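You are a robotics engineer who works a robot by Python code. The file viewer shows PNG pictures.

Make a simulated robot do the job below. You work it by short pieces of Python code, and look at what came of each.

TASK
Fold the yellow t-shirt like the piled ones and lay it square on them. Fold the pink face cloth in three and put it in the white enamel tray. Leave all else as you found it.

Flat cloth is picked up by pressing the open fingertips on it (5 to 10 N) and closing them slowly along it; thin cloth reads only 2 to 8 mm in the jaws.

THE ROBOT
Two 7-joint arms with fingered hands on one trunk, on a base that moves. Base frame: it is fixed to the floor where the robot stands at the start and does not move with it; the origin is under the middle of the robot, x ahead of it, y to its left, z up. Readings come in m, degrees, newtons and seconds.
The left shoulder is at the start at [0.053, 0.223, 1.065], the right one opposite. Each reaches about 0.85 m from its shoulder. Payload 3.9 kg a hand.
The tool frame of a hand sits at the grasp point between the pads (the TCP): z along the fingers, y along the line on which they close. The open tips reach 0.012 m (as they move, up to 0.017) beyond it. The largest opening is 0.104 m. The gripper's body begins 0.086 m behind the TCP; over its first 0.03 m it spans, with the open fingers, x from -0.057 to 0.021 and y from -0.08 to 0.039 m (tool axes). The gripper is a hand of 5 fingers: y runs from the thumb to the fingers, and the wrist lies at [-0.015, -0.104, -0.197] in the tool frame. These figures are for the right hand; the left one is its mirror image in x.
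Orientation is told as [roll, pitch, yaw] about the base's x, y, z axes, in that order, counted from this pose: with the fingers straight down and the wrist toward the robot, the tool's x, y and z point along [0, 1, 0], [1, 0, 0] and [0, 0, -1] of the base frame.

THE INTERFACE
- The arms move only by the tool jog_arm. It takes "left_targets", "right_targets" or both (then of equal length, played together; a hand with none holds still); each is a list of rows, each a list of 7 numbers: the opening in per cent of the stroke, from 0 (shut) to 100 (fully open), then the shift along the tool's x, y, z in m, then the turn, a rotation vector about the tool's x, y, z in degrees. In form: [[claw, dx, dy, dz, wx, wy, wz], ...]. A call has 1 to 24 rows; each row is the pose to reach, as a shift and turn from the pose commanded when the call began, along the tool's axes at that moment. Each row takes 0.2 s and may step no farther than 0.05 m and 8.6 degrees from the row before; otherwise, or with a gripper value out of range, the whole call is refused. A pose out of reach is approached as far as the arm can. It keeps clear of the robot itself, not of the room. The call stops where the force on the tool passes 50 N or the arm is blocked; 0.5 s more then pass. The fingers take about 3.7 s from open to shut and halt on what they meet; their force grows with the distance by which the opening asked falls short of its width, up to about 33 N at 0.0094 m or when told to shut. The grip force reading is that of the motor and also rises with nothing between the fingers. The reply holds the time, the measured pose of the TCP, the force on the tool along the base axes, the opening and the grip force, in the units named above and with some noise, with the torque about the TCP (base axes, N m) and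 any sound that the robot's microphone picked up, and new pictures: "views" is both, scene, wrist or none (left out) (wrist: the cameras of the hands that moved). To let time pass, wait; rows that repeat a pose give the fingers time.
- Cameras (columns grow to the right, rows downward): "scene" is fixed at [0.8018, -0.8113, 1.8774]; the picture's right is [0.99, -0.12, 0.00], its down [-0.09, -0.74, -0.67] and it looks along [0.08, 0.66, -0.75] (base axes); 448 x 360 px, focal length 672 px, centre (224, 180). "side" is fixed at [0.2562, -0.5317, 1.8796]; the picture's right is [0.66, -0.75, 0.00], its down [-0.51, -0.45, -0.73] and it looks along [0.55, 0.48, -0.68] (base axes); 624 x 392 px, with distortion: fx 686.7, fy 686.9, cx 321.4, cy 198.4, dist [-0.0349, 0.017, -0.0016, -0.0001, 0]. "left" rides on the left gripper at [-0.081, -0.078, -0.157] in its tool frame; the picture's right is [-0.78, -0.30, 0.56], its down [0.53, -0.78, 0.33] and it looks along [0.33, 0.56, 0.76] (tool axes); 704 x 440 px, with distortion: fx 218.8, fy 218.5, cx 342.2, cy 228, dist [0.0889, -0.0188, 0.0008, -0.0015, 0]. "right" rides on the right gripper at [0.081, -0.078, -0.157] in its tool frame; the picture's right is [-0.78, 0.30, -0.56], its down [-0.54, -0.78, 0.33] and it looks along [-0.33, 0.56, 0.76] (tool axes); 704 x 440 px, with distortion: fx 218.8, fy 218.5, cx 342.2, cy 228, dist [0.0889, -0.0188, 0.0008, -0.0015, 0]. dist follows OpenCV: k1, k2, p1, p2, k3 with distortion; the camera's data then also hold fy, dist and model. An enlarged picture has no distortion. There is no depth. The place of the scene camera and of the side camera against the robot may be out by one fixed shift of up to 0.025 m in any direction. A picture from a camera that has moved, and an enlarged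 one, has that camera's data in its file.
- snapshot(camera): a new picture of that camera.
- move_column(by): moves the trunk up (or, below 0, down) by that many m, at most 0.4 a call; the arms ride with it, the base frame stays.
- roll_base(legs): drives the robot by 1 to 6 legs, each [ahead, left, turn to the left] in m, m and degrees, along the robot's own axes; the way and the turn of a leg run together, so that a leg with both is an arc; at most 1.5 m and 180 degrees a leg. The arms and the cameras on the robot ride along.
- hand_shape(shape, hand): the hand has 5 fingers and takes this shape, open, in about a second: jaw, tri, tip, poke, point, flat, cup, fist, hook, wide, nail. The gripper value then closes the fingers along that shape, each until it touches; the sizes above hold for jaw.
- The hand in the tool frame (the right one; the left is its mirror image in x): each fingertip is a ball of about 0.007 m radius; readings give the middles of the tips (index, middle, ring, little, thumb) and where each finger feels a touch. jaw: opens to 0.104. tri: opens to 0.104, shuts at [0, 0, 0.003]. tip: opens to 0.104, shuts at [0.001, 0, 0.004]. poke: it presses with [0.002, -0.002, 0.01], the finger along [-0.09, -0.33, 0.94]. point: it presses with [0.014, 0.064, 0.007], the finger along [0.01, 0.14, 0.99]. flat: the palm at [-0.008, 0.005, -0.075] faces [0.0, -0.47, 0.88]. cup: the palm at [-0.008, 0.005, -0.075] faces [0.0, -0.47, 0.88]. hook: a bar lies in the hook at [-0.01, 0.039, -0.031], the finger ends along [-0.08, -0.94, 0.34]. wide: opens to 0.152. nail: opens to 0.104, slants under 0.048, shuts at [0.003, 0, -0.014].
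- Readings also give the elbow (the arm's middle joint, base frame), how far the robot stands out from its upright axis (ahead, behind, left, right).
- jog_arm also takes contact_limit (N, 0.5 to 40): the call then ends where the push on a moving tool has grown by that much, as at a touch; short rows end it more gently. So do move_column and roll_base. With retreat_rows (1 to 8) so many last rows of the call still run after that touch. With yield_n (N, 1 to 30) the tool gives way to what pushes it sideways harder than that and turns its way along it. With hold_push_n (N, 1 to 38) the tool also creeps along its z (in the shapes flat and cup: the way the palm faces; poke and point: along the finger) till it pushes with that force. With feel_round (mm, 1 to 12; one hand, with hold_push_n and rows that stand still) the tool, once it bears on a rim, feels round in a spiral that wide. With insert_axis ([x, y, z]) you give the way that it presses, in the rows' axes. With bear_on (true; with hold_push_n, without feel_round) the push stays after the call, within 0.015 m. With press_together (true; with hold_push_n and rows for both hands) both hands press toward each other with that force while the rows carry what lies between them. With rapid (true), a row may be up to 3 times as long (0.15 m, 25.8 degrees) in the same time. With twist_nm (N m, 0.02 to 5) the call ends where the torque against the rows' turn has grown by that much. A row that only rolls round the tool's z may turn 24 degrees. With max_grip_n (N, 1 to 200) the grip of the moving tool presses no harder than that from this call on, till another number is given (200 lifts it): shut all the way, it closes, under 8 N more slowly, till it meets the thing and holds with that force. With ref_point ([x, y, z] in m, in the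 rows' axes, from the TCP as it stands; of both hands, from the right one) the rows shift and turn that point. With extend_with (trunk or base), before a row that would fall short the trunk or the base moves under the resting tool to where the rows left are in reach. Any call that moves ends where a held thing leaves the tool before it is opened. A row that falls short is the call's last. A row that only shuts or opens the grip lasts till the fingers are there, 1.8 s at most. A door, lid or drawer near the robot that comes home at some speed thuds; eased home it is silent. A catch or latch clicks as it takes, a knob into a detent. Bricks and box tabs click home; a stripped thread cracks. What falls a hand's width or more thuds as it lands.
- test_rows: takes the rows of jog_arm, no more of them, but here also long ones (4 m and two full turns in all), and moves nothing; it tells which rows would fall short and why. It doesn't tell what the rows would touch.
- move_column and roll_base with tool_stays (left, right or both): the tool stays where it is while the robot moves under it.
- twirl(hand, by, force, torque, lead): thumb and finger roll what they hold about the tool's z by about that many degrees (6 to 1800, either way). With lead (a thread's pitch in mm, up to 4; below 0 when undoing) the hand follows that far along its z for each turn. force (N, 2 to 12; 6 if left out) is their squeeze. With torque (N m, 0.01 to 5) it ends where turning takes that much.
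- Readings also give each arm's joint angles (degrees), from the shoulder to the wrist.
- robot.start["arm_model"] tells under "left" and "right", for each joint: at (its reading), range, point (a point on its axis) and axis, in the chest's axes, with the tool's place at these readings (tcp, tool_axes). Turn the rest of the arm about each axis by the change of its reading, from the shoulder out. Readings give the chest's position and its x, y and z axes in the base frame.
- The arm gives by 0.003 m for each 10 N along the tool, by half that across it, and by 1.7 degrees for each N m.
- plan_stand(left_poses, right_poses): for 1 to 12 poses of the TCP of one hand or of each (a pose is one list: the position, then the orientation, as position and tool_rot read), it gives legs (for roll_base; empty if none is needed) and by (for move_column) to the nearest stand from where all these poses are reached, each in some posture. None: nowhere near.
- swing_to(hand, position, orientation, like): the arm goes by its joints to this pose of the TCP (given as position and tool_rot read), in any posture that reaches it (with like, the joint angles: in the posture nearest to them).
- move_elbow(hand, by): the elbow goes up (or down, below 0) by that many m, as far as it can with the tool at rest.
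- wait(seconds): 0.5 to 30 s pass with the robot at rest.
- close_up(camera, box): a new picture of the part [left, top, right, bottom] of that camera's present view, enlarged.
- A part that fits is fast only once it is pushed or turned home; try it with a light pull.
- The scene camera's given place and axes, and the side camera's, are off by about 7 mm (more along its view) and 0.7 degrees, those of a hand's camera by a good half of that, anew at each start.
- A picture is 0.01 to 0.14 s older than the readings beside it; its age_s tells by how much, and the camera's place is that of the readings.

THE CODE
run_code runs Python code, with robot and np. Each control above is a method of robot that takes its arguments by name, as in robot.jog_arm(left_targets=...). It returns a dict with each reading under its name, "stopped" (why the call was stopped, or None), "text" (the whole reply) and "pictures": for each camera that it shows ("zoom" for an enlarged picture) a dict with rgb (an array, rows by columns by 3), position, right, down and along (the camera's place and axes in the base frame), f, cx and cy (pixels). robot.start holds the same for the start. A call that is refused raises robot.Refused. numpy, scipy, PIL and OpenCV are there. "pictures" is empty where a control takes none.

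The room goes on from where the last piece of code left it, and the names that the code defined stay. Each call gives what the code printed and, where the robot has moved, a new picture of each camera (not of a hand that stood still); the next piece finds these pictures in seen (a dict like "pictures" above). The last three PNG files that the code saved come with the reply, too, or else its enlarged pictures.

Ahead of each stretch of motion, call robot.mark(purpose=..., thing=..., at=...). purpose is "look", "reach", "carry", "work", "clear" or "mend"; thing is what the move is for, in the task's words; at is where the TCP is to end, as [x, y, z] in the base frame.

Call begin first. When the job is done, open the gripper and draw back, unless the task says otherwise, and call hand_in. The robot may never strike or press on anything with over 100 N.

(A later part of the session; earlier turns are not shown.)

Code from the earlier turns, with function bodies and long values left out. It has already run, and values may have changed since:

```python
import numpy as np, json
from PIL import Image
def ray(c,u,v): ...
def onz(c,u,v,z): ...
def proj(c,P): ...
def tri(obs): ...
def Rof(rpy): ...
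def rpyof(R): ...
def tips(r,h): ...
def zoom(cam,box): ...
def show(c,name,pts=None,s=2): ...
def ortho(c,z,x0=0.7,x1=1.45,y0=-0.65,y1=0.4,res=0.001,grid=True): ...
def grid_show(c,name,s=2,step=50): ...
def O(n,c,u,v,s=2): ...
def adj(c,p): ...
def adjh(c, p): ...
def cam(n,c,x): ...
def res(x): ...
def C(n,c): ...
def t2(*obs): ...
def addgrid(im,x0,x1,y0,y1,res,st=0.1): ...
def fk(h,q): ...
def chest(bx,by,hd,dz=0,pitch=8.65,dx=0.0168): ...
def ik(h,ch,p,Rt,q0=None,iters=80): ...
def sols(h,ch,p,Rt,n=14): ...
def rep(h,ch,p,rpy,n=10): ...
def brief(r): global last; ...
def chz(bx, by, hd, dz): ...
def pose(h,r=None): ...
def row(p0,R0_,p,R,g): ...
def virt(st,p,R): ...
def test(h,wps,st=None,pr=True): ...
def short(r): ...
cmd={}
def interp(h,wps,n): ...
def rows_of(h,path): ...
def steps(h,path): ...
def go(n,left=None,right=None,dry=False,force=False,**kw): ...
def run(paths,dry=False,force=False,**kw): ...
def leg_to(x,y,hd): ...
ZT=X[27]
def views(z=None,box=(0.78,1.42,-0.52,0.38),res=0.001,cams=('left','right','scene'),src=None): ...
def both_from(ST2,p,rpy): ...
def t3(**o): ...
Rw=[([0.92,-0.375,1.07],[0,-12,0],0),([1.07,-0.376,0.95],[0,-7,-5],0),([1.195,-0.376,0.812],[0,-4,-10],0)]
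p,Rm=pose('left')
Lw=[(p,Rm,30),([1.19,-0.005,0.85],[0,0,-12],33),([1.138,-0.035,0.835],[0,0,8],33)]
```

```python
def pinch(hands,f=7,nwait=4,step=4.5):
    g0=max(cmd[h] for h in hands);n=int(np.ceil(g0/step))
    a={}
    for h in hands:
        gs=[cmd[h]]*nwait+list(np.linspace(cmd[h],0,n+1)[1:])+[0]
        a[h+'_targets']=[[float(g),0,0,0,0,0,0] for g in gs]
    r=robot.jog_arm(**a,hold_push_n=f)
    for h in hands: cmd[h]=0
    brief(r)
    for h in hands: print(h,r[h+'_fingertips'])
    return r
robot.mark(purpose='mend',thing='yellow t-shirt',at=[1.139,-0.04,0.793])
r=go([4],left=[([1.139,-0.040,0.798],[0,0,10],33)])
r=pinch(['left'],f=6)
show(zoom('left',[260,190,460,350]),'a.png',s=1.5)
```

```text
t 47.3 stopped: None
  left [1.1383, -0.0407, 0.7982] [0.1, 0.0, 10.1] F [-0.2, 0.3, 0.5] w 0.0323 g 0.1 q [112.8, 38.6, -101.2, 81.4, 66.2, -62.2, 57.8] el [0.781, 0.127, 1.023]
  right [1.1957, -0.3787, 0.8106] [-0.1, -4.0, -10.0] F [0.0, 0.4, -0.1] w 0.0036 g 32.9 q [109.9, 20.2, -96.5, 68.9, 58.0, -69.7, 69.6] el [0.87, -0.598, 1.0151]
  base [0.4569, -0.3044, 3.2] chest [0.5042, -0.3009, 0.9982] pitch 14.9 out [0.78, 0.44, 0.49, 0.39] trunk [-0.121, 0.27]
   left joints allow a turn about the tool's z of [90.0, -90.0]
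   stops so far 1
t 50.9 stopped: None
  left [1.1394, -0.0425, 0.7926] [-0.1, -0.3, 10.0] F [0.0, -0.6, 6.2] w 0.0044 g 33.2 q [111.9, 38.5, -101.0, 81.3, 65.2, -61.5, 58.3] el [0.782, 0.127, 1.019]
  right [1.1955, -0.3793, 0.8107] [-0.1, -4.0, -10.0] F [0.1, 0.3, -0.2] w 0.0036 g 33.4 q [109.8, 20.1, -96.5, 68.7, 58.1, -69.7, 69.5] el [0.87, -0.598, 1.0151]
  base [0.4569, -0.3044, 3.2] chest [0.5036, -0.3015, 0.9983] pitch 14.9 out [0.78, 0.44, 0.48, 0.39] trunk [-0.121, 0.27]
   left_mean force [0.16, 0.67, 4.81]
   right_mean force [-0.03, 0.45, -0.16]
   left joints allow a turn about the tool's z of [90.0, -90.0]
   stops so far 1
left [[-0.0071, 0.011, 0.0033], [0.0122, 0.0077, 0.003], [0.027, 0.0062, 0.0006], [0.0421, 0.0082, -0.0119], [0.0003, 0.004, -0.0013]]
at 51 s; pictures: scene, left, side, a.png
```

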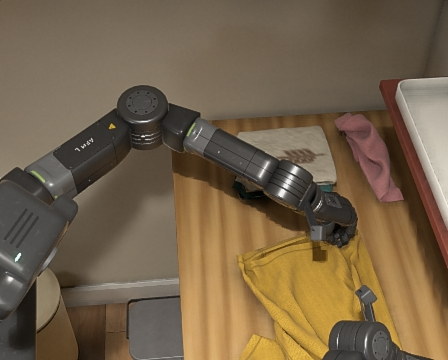

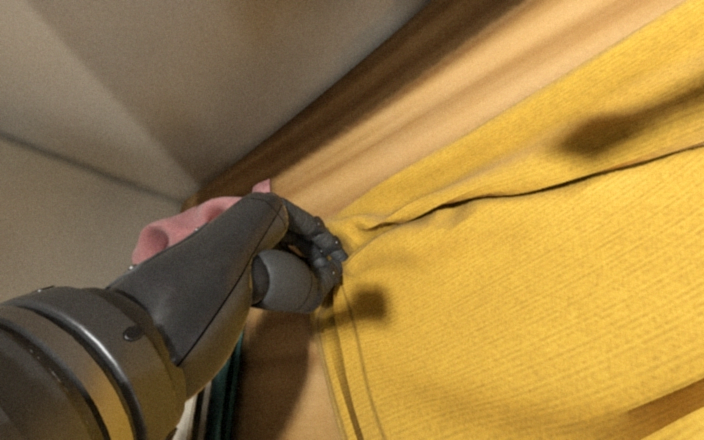

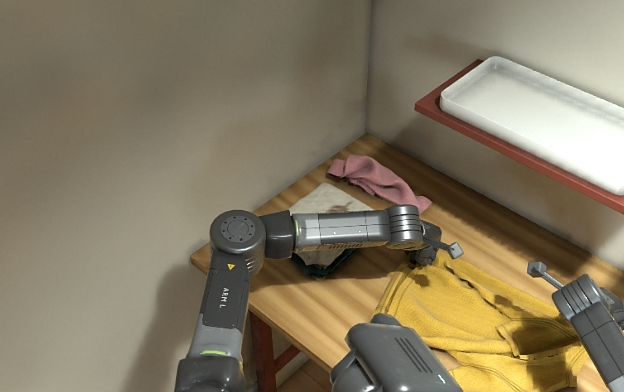

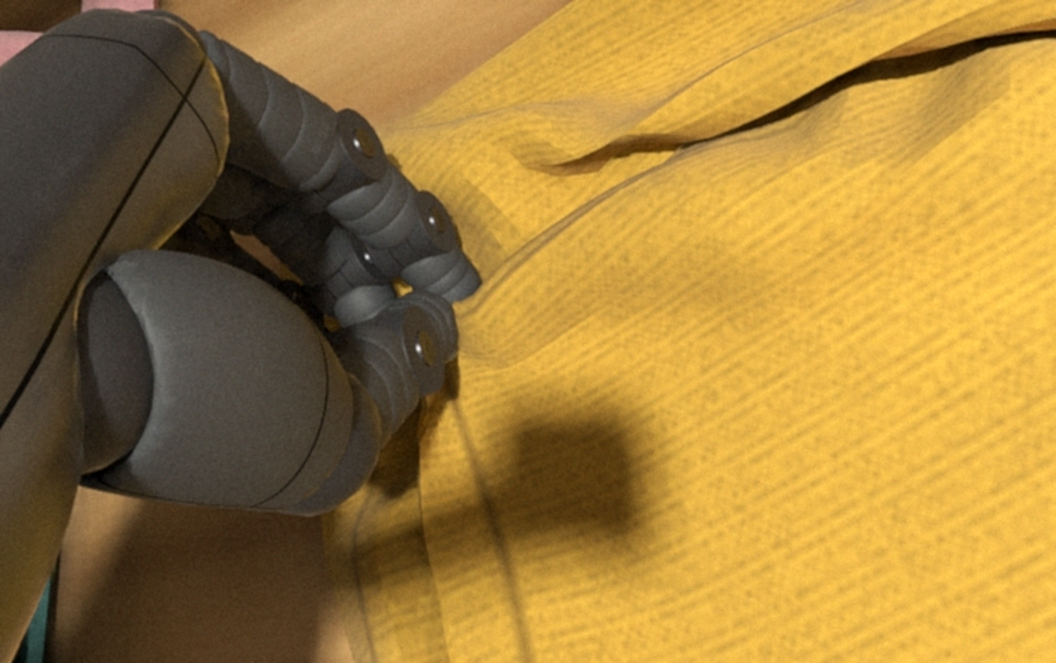

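```python
robot.mark(purpose='mend',thing='yellow t-shirt',at=[1.16,-0.035,0.845])
r=go([2,3],left=[([1.141,-0.042,0.81],[0,0,10],0),([1.165,-0.035,0.848],[0,-8,6],0)])
show(zoom('left',[260,190,460,350]),'a.png',s=1.5)
```

```text
t 52.4 stopped: None
  left [1.1649, -0.0339, 0.8442] [0.4, -7.7, 5.9] F [-0.7, 0.3, -0.4] w 0.0021 g 32.7 q [114.3, 39.6, -98.2, 80.4, 63.0, -58.4, 53.0] el [0.777, 0.131, 1.03]
  right [1.1958, -0.3786, 0.8107] [-0.1, -4.0, -10.0] F [0.1, 0.5, -0.2] w 0.0036 g 33.4 q [109.9, 20.2, -96.5, 68.9, 58.0, -69.7, 69.6] el [0.87, -0.598, 1.0151]
  base [0.4569, -0.3044, 3.2] chest [0.5044, -0.3009, 0.9982] pitch 14.9 out [0.78, 0.44, 0.49, 0.39] trunk [-0.121, 0.27]
   left joints allow a turn about the tool's z of [80.0, -90.0]
   stops so far 1
at 53 s; pictures: scene, left, side, a.png
```

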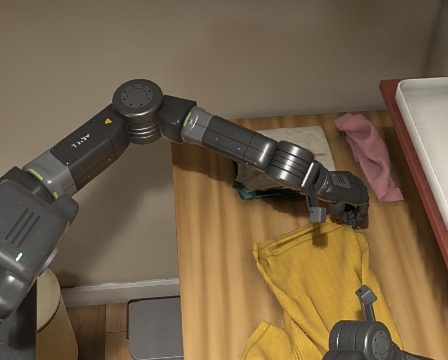

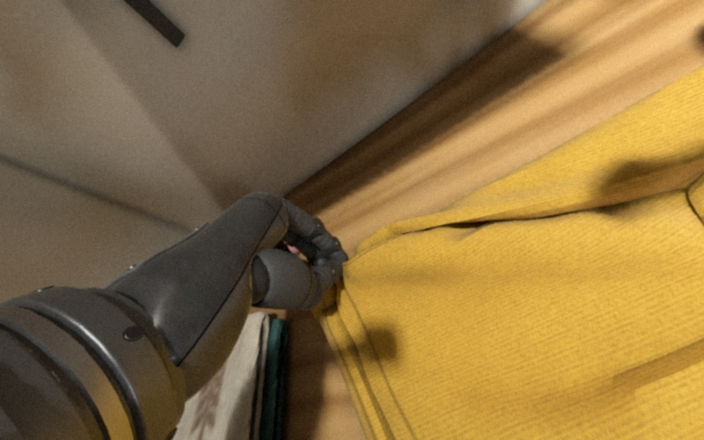

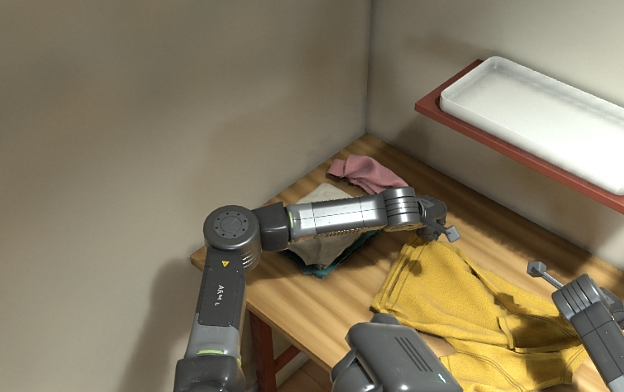

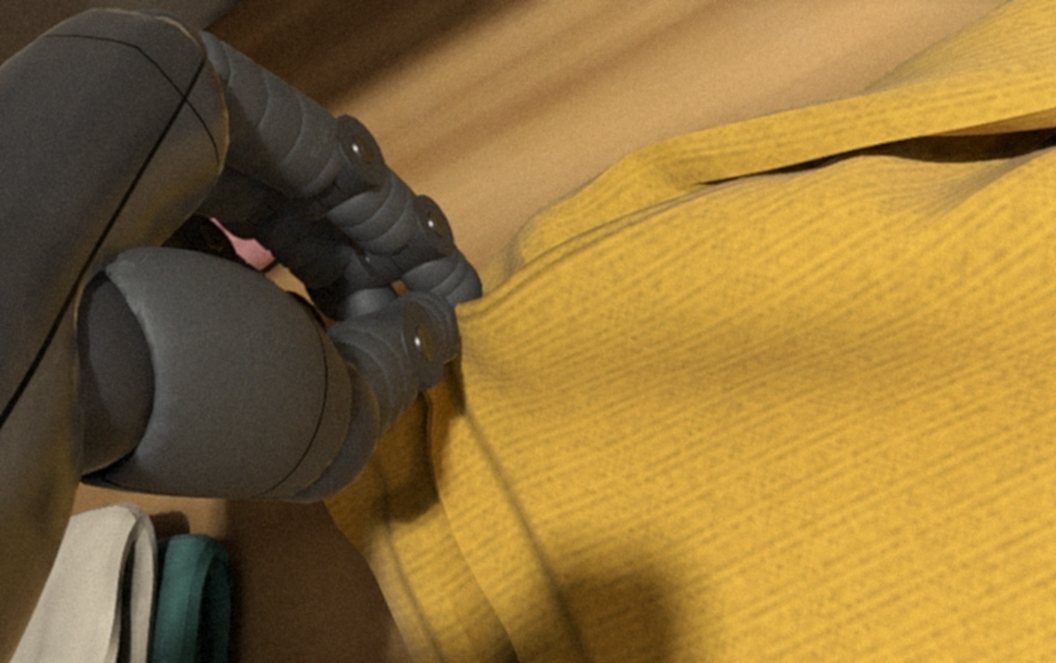

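```python
robot.mark(purpose='mend',thing='yellow t-shirt',at=[0.86,0.0,1.19])
Lw=[([1.13,-0.018,0.93],[0,-8,2],0),([0.99,-0.006,1.08],[0,-12,-3],0),([0.865,-0.002,1.19],[0,-22,-8],0)]
Rw=[([1.135,-0.376,0.875],[0,-6,-7],0),([0.99,-0.374,1.01],[0,-10,-2],0),([0.86,-0.373,1.122],[0,-15,3],0)]
N=[5,8,8]
a=interp('left',Lw,N);b=interp('right',Rw,N)
print([round(float(np.linalg.norm(p[0]-q[0])),3) for p,q in zip(a,b)])
r=go(N,left=Lw,right=Rw)
```

```text
[0.351, 0.354, 0.357, 0.36, 0.362, 0.364, 0.366, 0.368, 0.37, 0.371, 0.373, 0.374, 0.375, 0.375, 0.376, 0.376, 0.377, 0.377, 0.377, 0.377, 0.377]
t 57.4 stopped: None
  left [0.8654, -0.0011, 1.1895] [-0.4, -22.0, -7.5] F [-2.5, 1.6, -0.9] w 0.0019 g 32.9 q [152.7, 64.9, -71.2, 108.2, 95.6, -93.6, 37.8] el [0.609, 0.217, 1.108]
  right [0.8593, -0.3734, 1.1227] [0.0, -15.1, 3.1] F [0.3, 1.3, -0.1] w 0.0036 g 33.7 q [149.4, 34.5, -70.3, 118.1, 91.7, -106.6, 83.0] el [0.757, -0.68, 1.19]
  base [0.4569, -0.3044, 3.2] chest [0.5019, -0.3008, 0.9974] pitch 14.9 out [0.46, 0.44, 0.59, 0.46] trunk [-0.121, 0.27]
   left joints allow a turn about the tool's z of [110.0, -50.0]
   right joints allow a turn about the tool's z of [50.0, -180.0]
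   stops so far 1
at 58 s; pictures: scene, right, left, side
```

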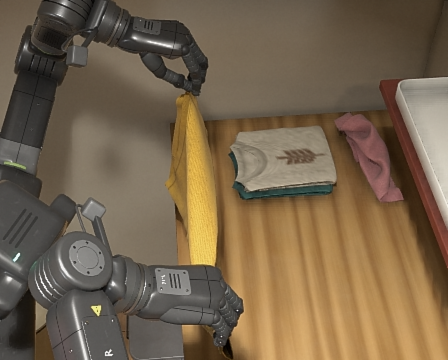

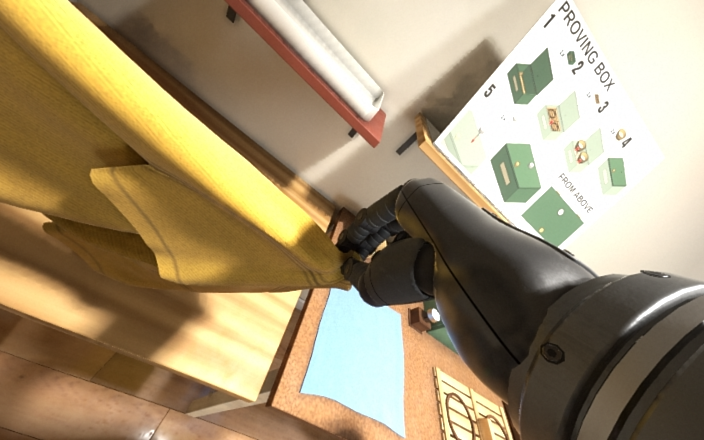

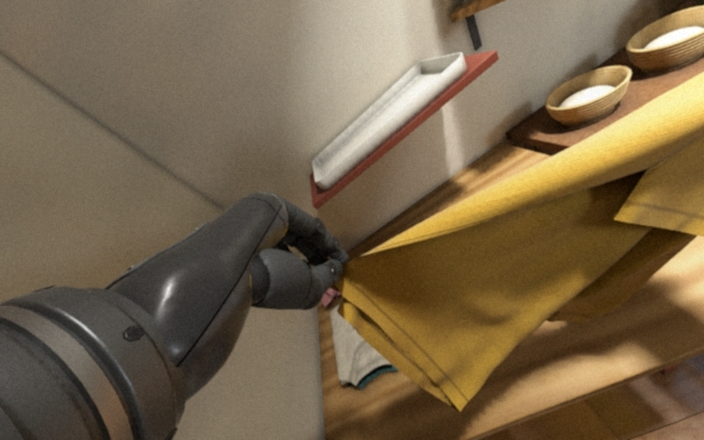

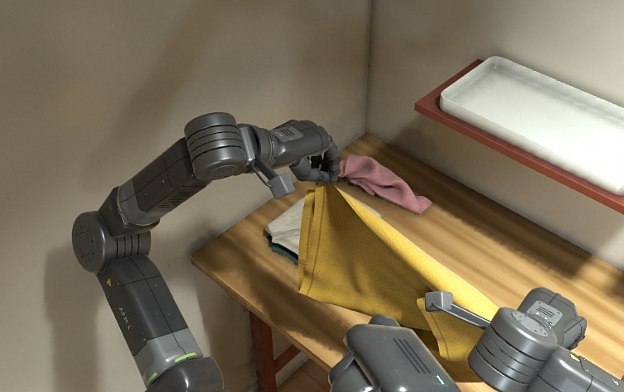

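```python
za=zoom('left',[320,100,704,430]);show(za,'a.png')
zb=zoom('side',[280,170,500,370]);show(zb,'b.png')
zc=zoom('right',[0,100,370,330]);show(zc,'c.png')
print('hem bottom',t3(left=(461,411),scene=(166,184),side=(300,292)))
print('flap sleeve corner',t3(left=(614,218),right=(91,172)))
print('low sleeve corner',t3(left=(548,319),right=(43,226)))
```

```text
hem bottom (array([0.8155, 0.011 , 0.956 ]), [0.0016, 0.0004, 0.0015])
flap sleeve corner (array([ 0.8441, -0.2006,  1.0845]), [0.0017, 0.0017])
low sleeve corner (array([ 0.8646, -0.138 ,  0.925 ]), [0.0005, 0.0005])
at 60 s; pictures: a.png, b.png, c.png
```

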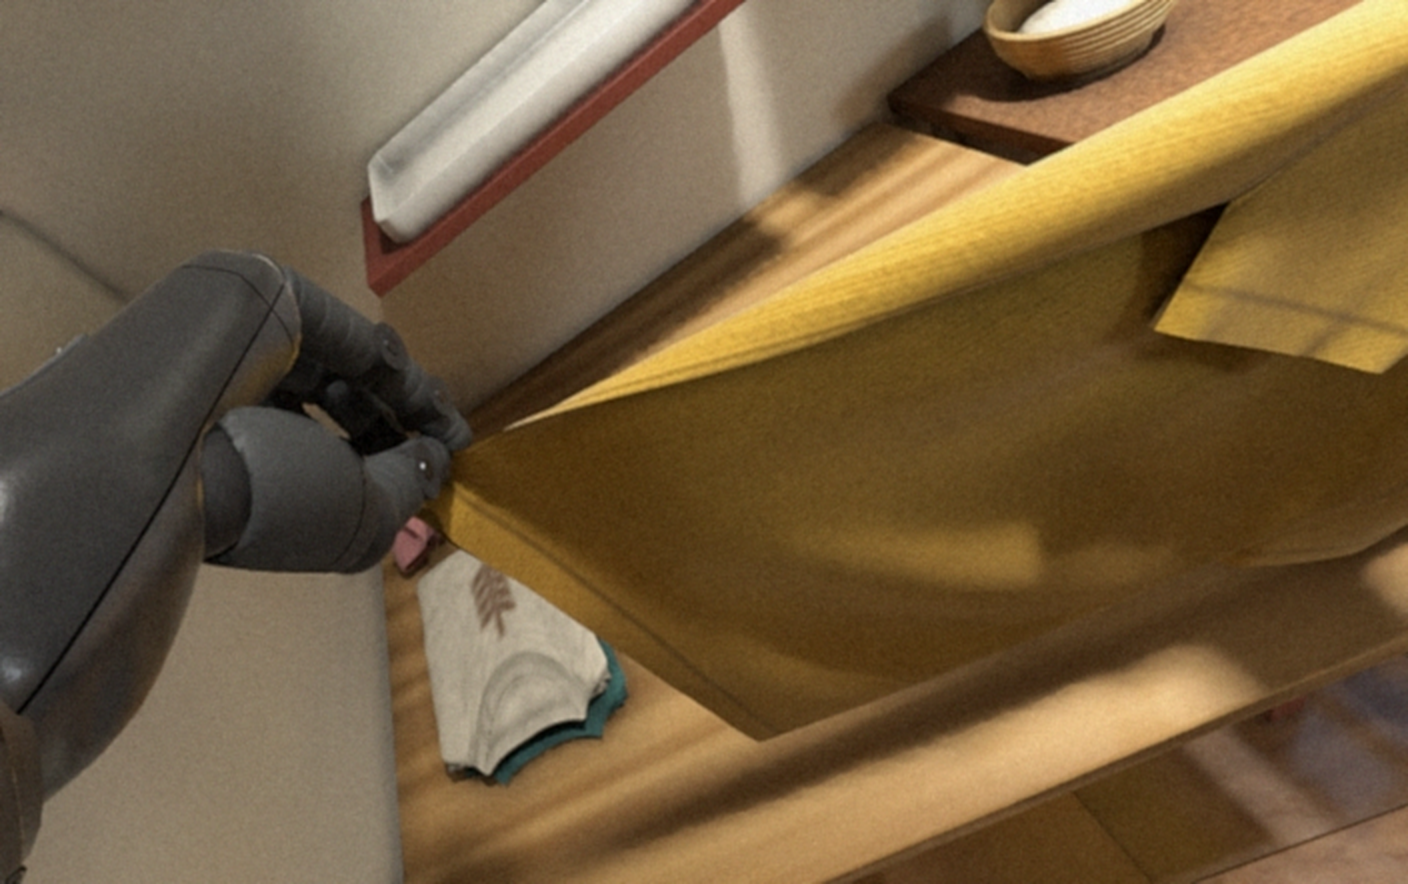

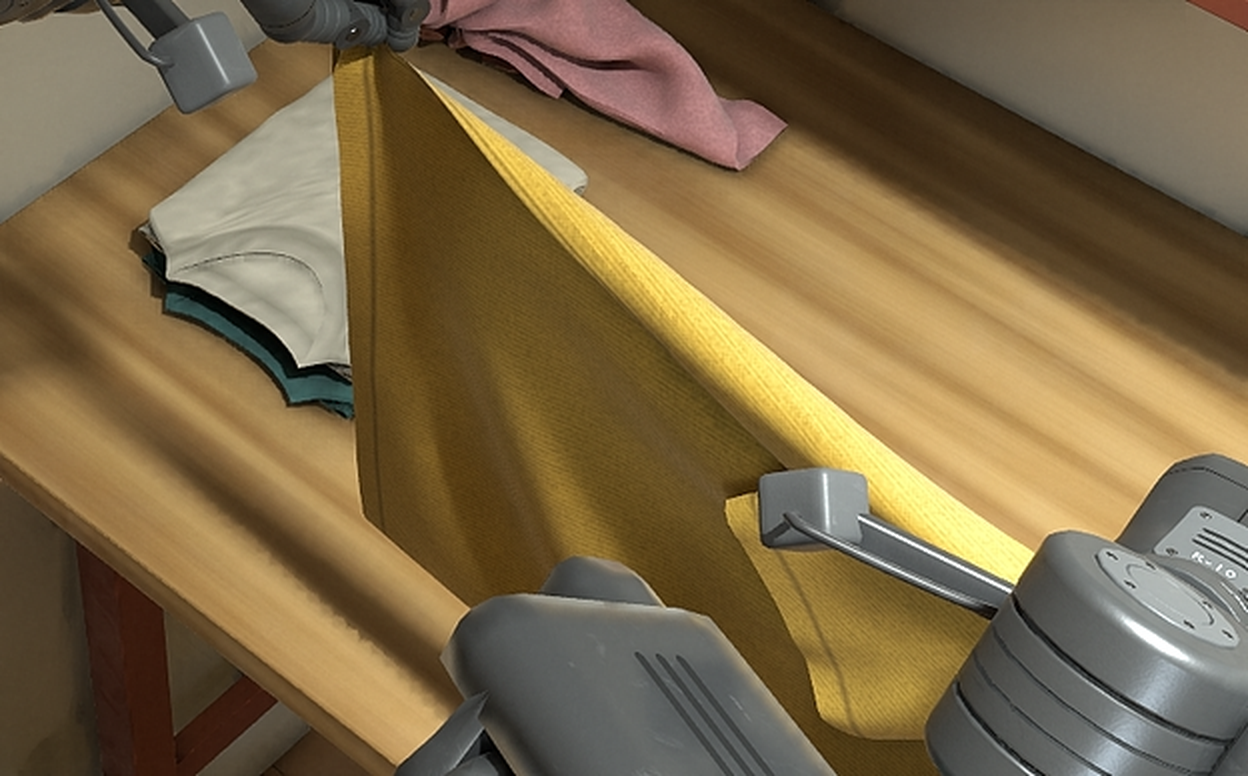

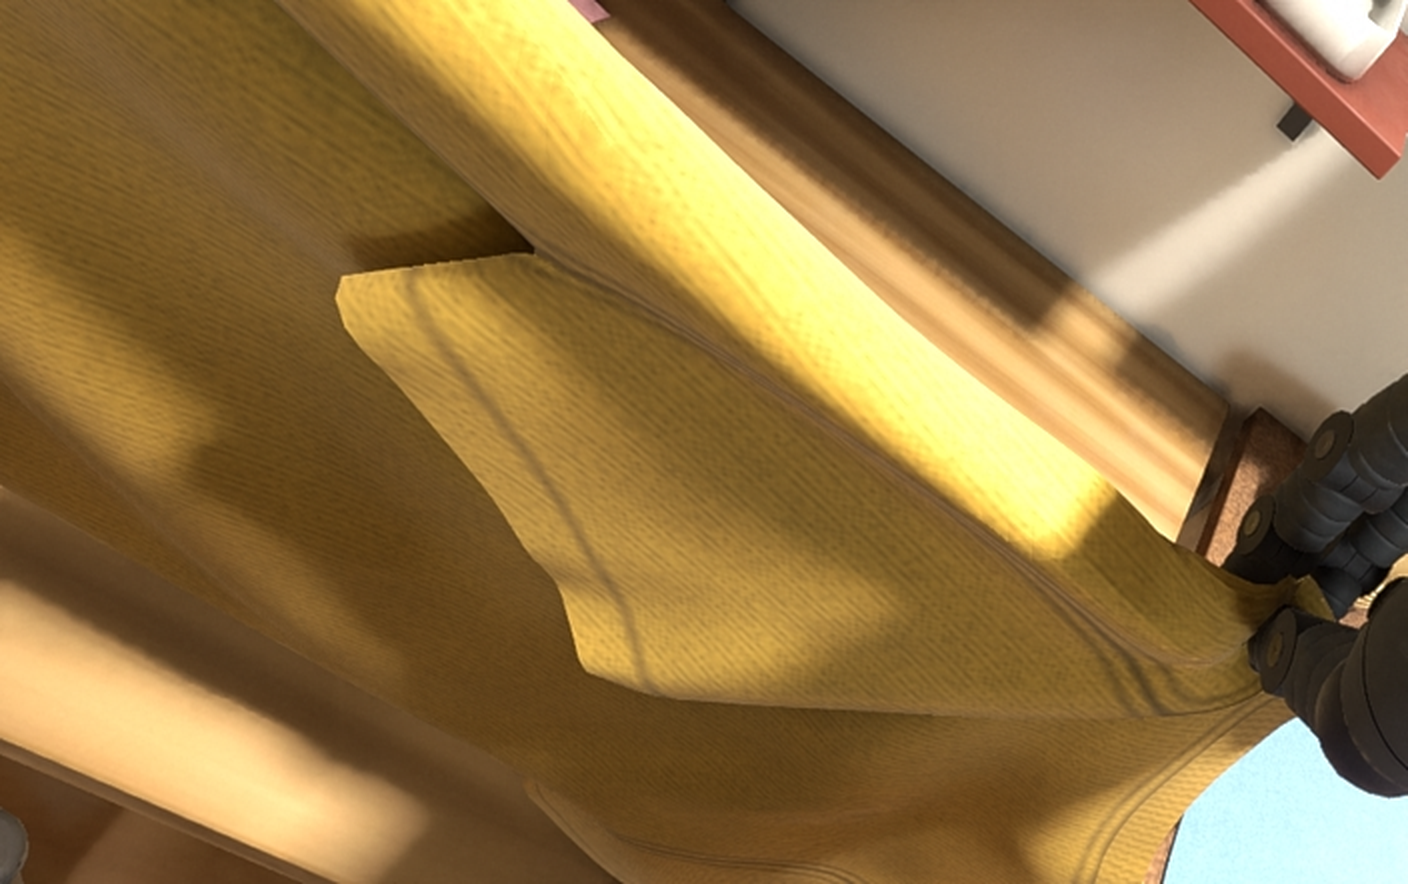

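```python
def snaps(cams=('left','right','scene','side')):
    return {n:robot.snapshot(camera=n)['pictures'][n] for n in cams}
SN=snaps()
show(SN['left'],'a.png');show(SN['right'],'b.png')
Image.fromarray(np.hstack([np.array(Image.fromarray(SN['scene']['rgb']).resize((896,720))),np.array(Image.fromarray(SN['side']['rgb'][32:,200:]).resize((848,720)))])).save('c.png')
```

```text
at 60 s; pictures: a.png, b.png, c.png
```

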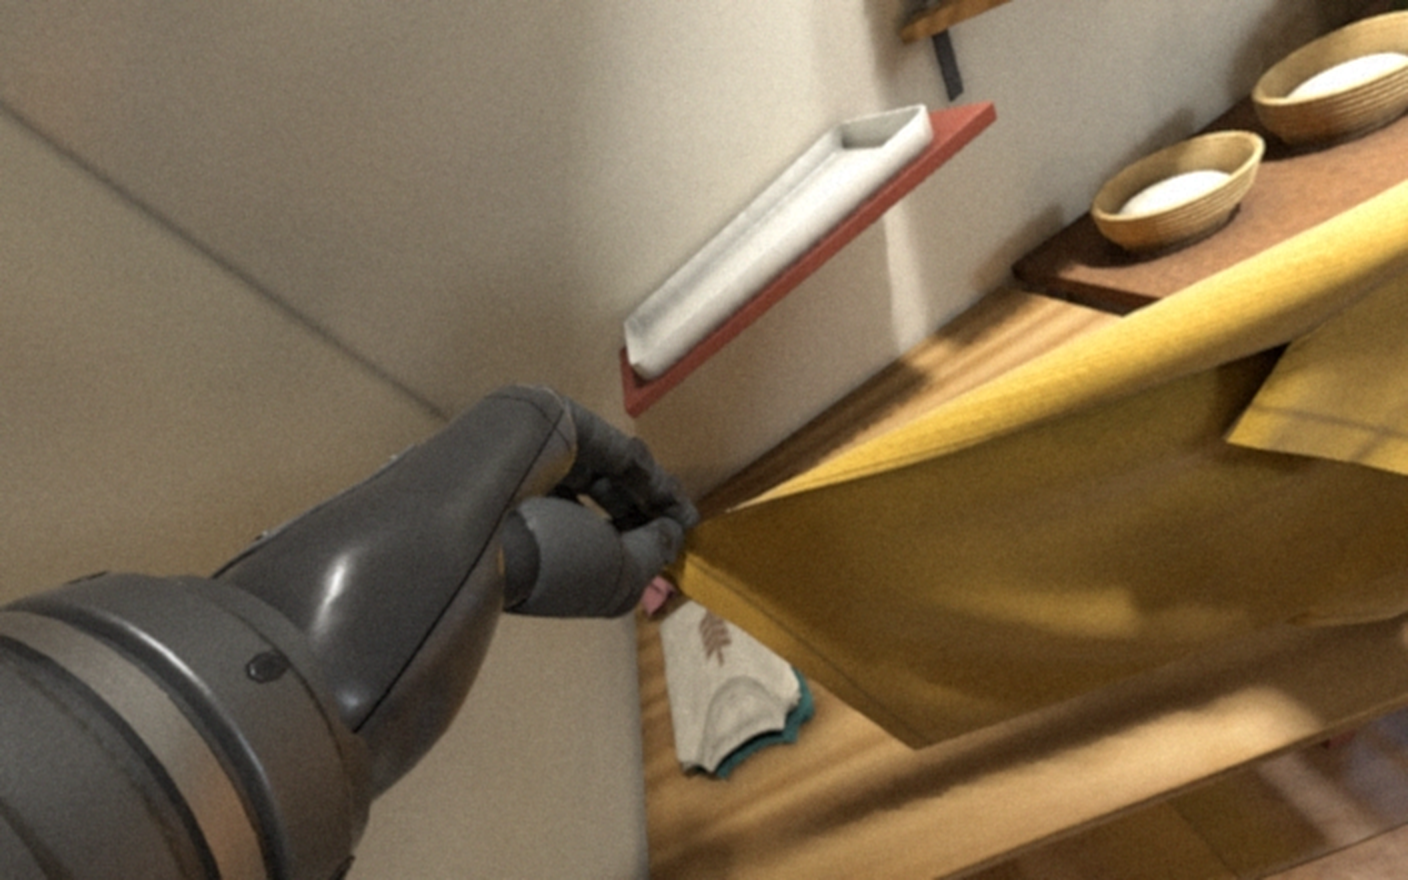

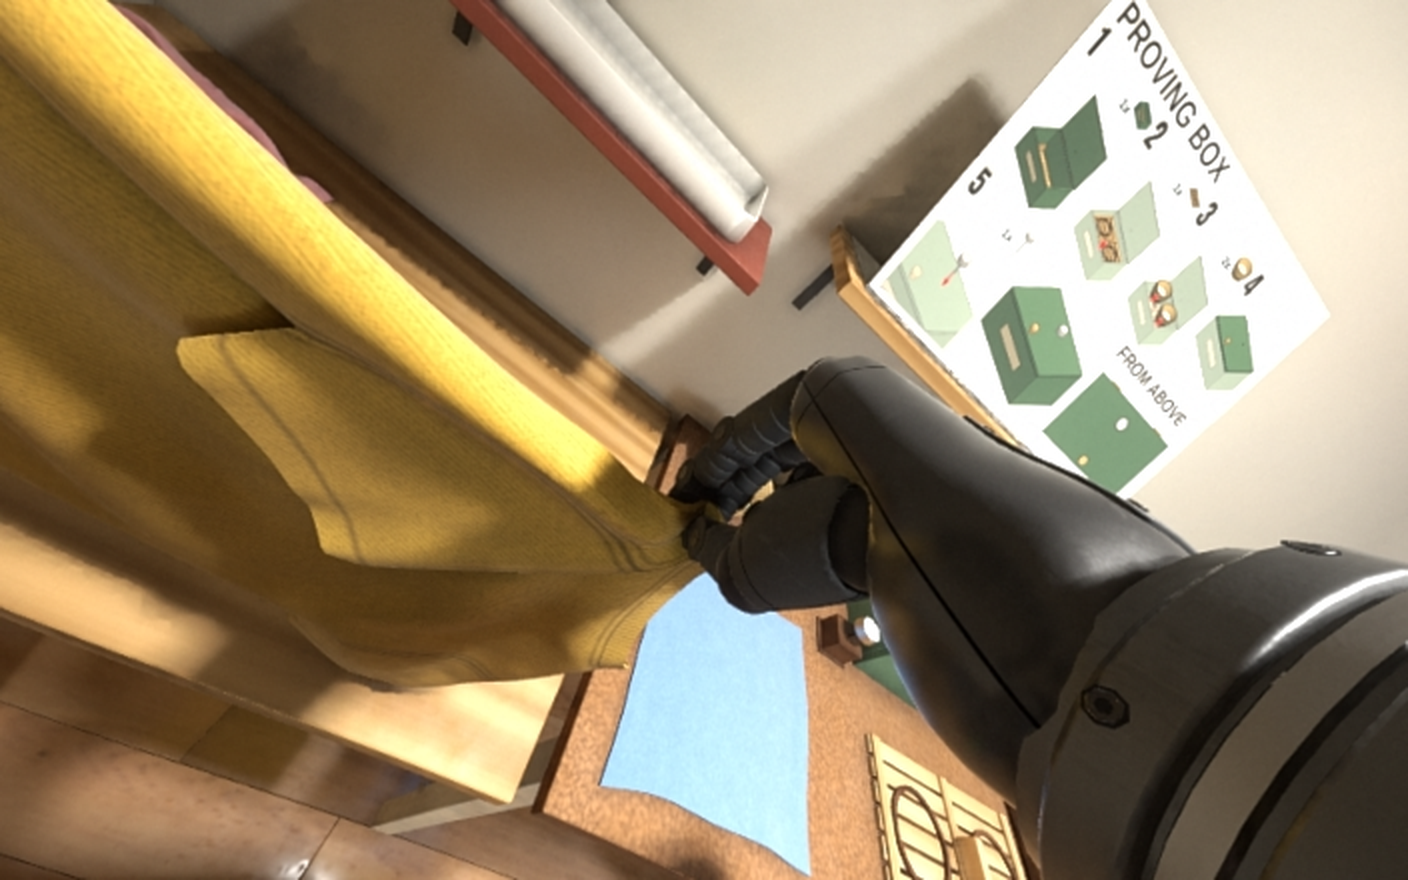

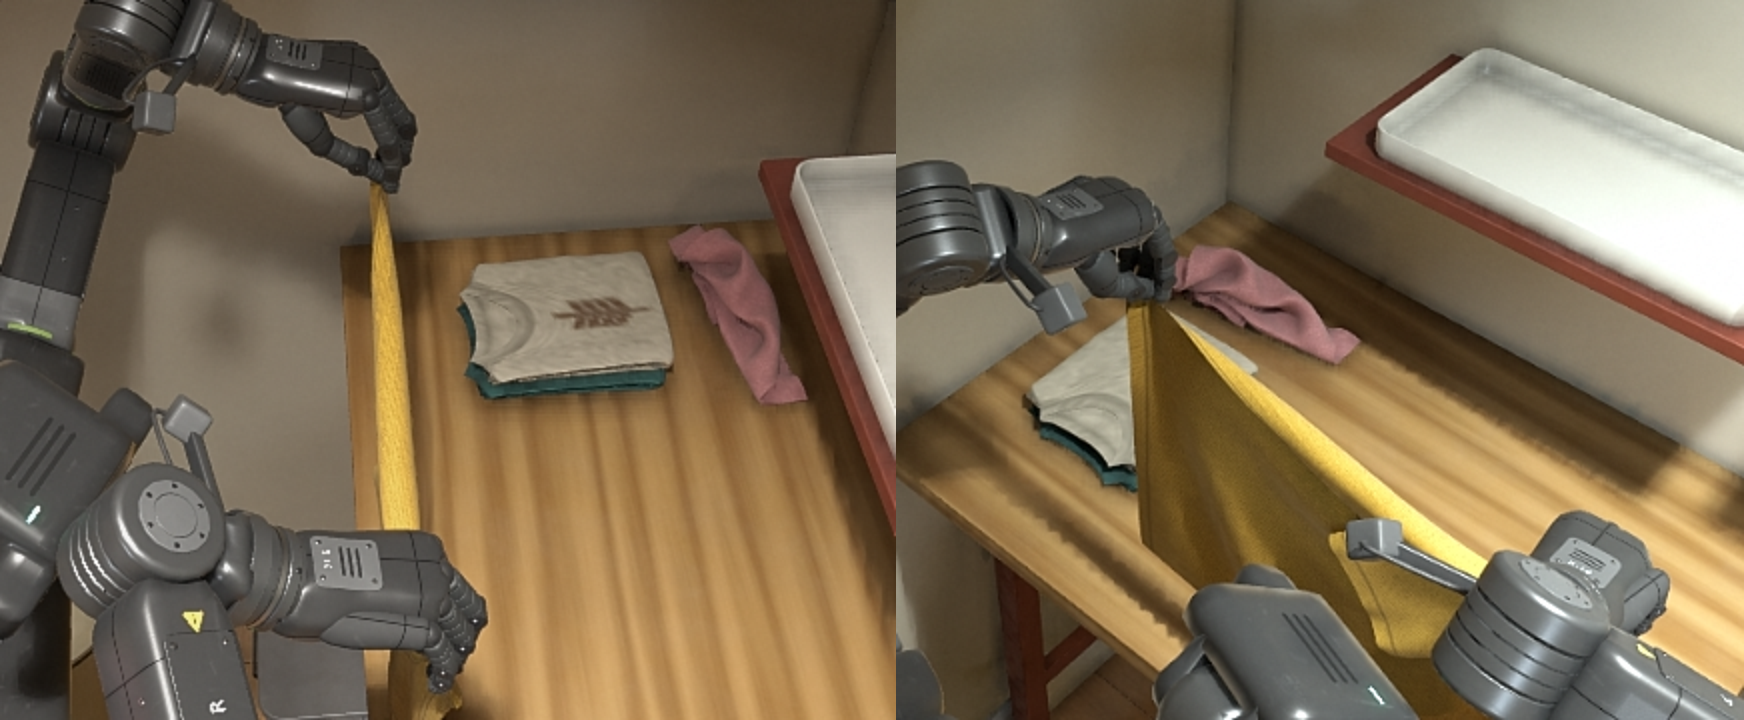

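```python
robot.mark(purpose='work',thing='yellow t-shirt',at=[1.185,-0.374,0.81])
Lw=[([0.905,-0.002,1.166],[0,-20,-8],0),([1.045,-0.002,1.031],[0,-13,-5],0),([1.19,-0.002,0.874],[0,-5,-2],0)]
Rw=[([0.90,-0.374,1.10],[0,-13,1],0),([1.04,-0.374,0.965],[0,-8,-4],0),([1.185,-0.374,0.808],[0,-2,-10],0)]
r=go([4,10,10],left=Lw,right=Rw)
def look(box=(0.8,1.32,-0.5,0.12),res=0.0006,cams=('left','right','scene','side'),z=None,name='a.png'):
    global SN
    SN=snaps(cams)
    ims=[ortho(C(n,SN[n]),ZT+0.006 if z is None else z,*box,res) for n in cams]
    if len(ims)==4: im=np.vstack([np.hstack(ims[:2]),np.hstack(ims[2:])])
    else: im=np.hstack(ims)
    Image.fromarray(im).save(name)
look(res=0.0009)
show(zoom('side',[370,220,624,392]),'c.png')
```

```text
t 66.1 stopped: None
  left [1.19, -0.0018, 0.8735] [0.3, -5.0, -2.3] F [0.2, -0.4, 0.3] w 0.0004 g 33.2 q [113.0, 37.7, -90.6, 65.4, 76.3, -58.2, 26.3] el [0.784, 0.123, 1.027]
  right [1.1849, -0.374, 0.8066] [0.0, -2.0, -10.1] F [-0.2, 0.6, 0.2] w 0.0036 g 33.3 q [110.1, 20.3, -96.5, 70.3, 59.7, -71.0, 70.1] el [0.87, -0.599, 1.015]
  base [0.4569, -0.3044, 3.2] chest [0.5048, -0.3007, 0.9976] pitch 15.0 out [0.8, 0.44, 0.47, 0.39] trunk [-0.121, 0.27]
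   left joints allow a turn about the tool's z of [50.0, -80.0]
   right joints allow a turn about the tool's z of [60.0, -90.0]
   stops so far 1
at 70 s; pictures: scene, right, left, side, a.png, c.png
```

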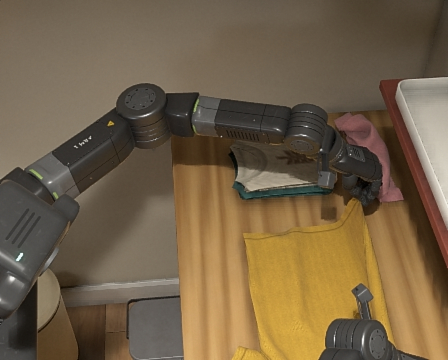

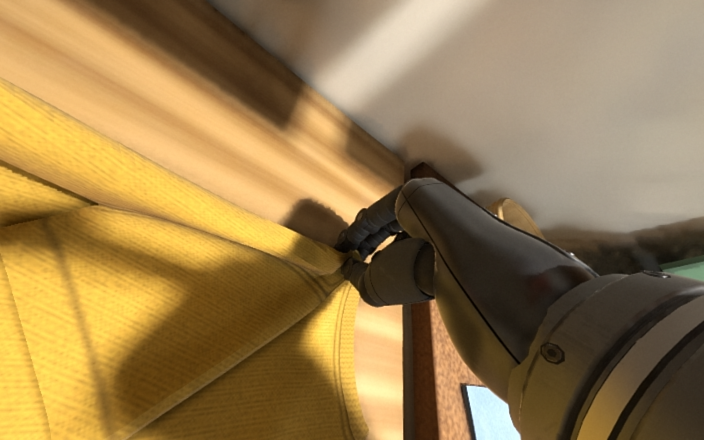

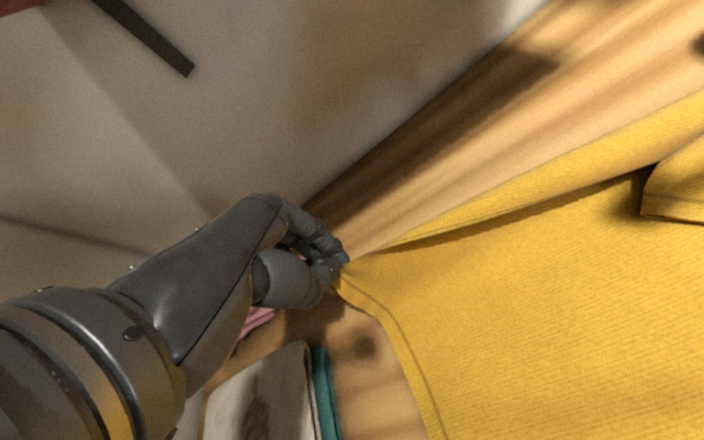

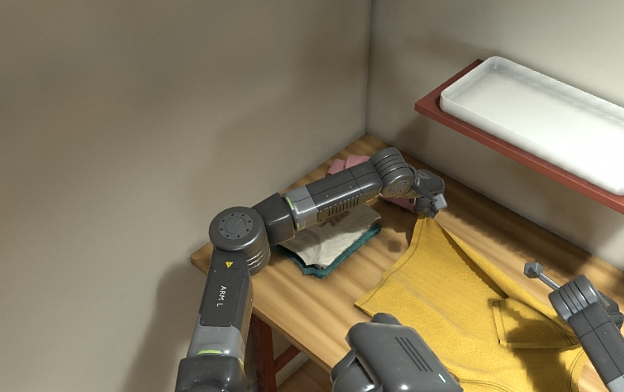

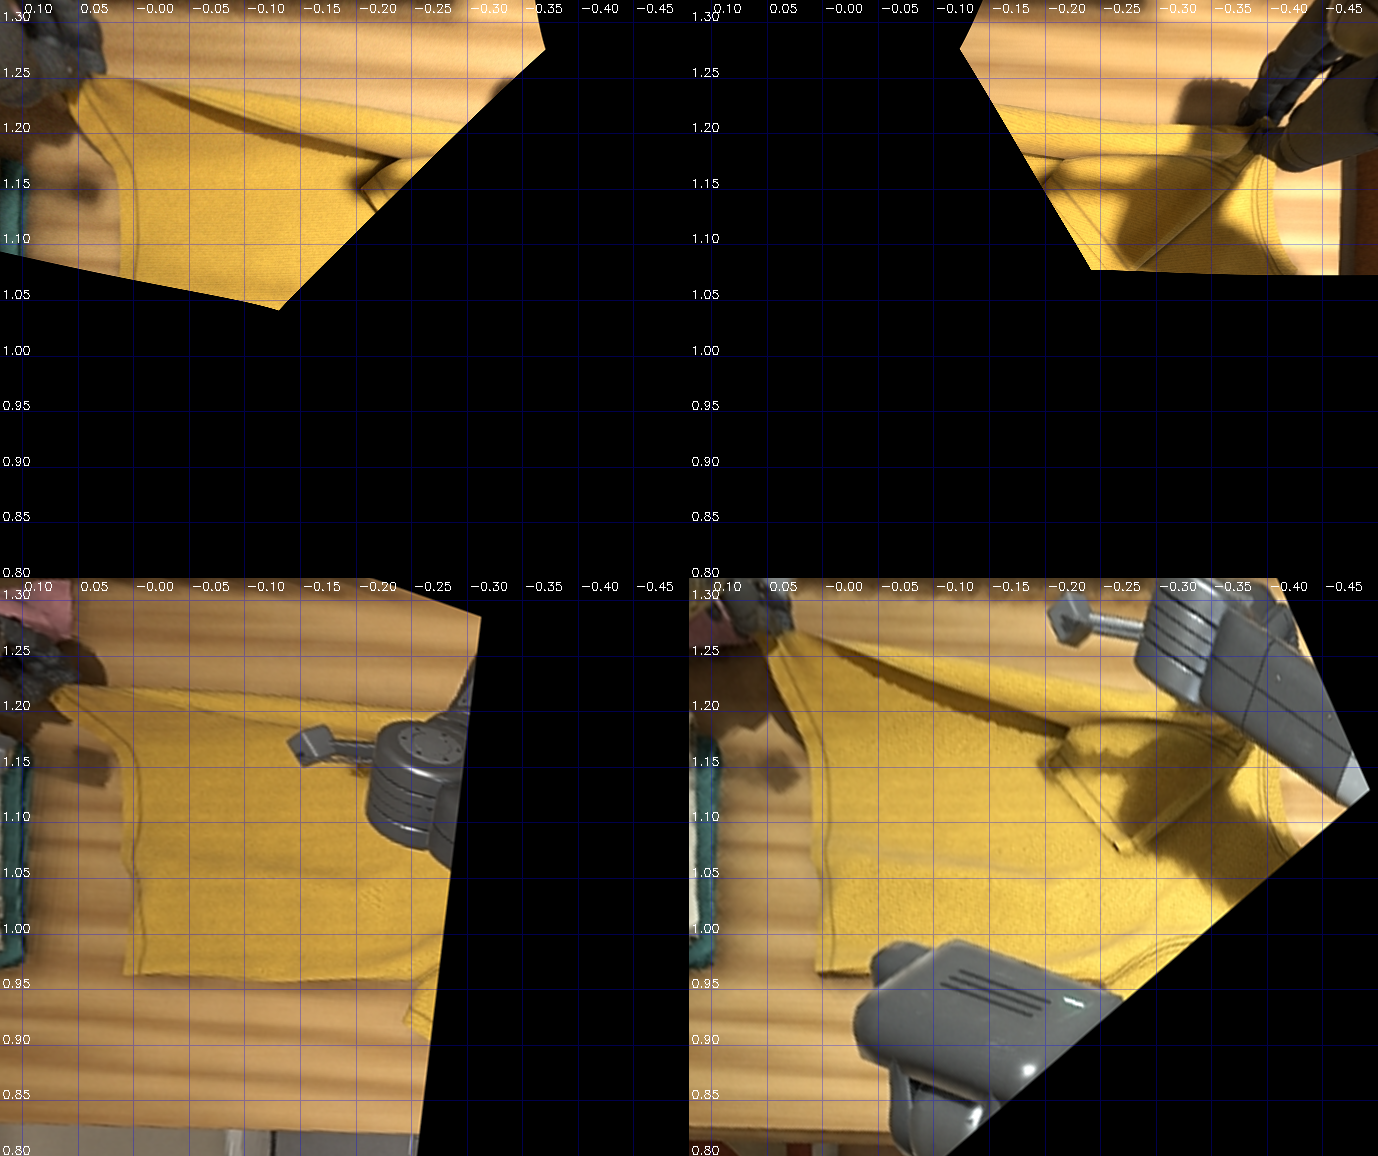

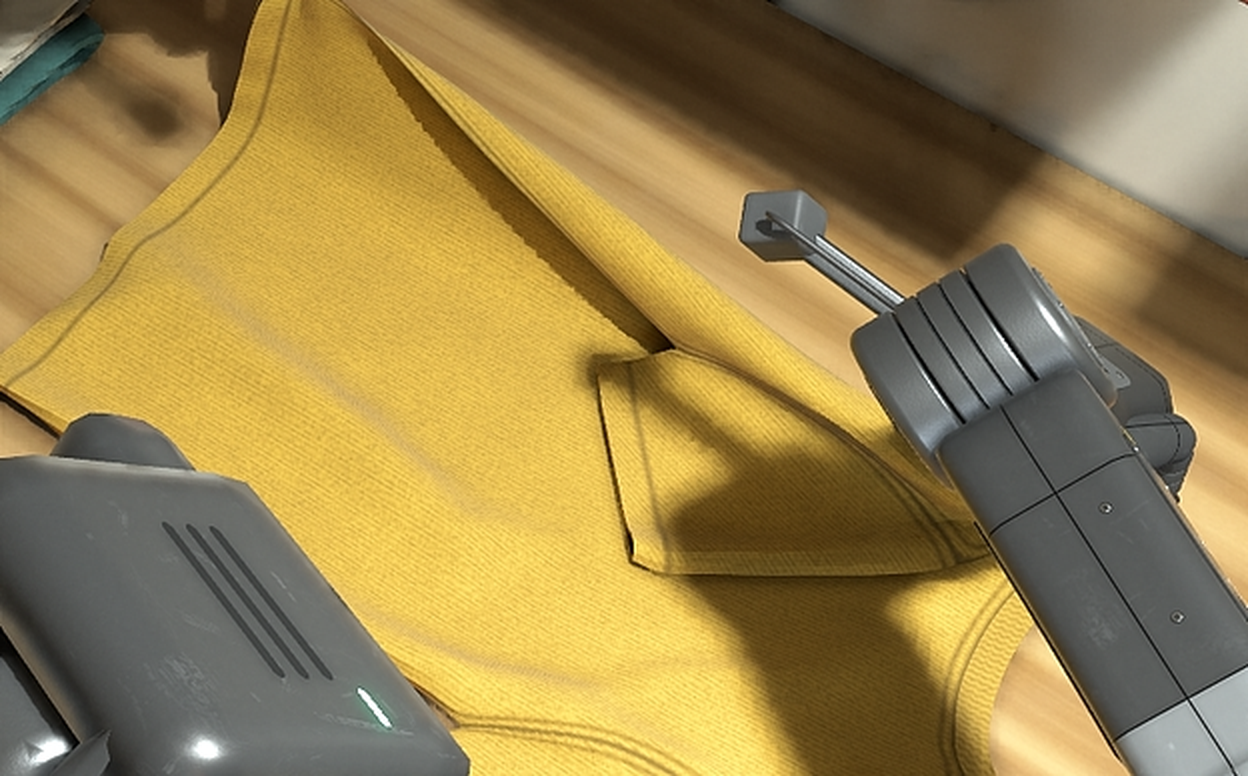

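```python
robot.mark(purpose='work',thing='yellow t-shirt',at=[1.147,-0.004,0.807])
Lw=[([1.172,-0.003,0.842],[0,-18,-2],0),([1.147,-0.004,0.807],[0,-28,-2],0)]
r=go([4,5],left=Lw)
look(res=0.0009)
show(zoom('side',[370,220,624,392]),'c.png')
```

```text
t 73.4 stopped: None
  left [1.1474, -0.0047, 0.8078] [-0.4, -28.0, -1.6] F [-0.7, 1.1, -0.3] w 0.0004 g 33.2 q [98.4, 55.0, -90.3, 97.6, 28.1, -41.0, 67.9] el [0.715, 0.192, 0.964]
  right [1.1847, -0.3739, 0.8069] [0.0, -2.0, -10.1] F [-0.5, 0.3, -0.2] w 0.0036 g 33.2 q [110.3, 20.4, -96.4, 70.3, 59.8, -71.2, 70.0] el [0.871, -0.599, 1.014]
  base [0.4569, -0.3044, 3.2] chest [0.5048, -0.3004, 0.9966] pitch 15.1 out [0.77, 0.44, 0.55, 0.39] trunk [-0.121, 0.27]
   left joints allow a turn about the tool's z of [30.0, -160.0]
   stops so far 1
at 74 s; pictures: scene, left, side, a.png, c.png
```

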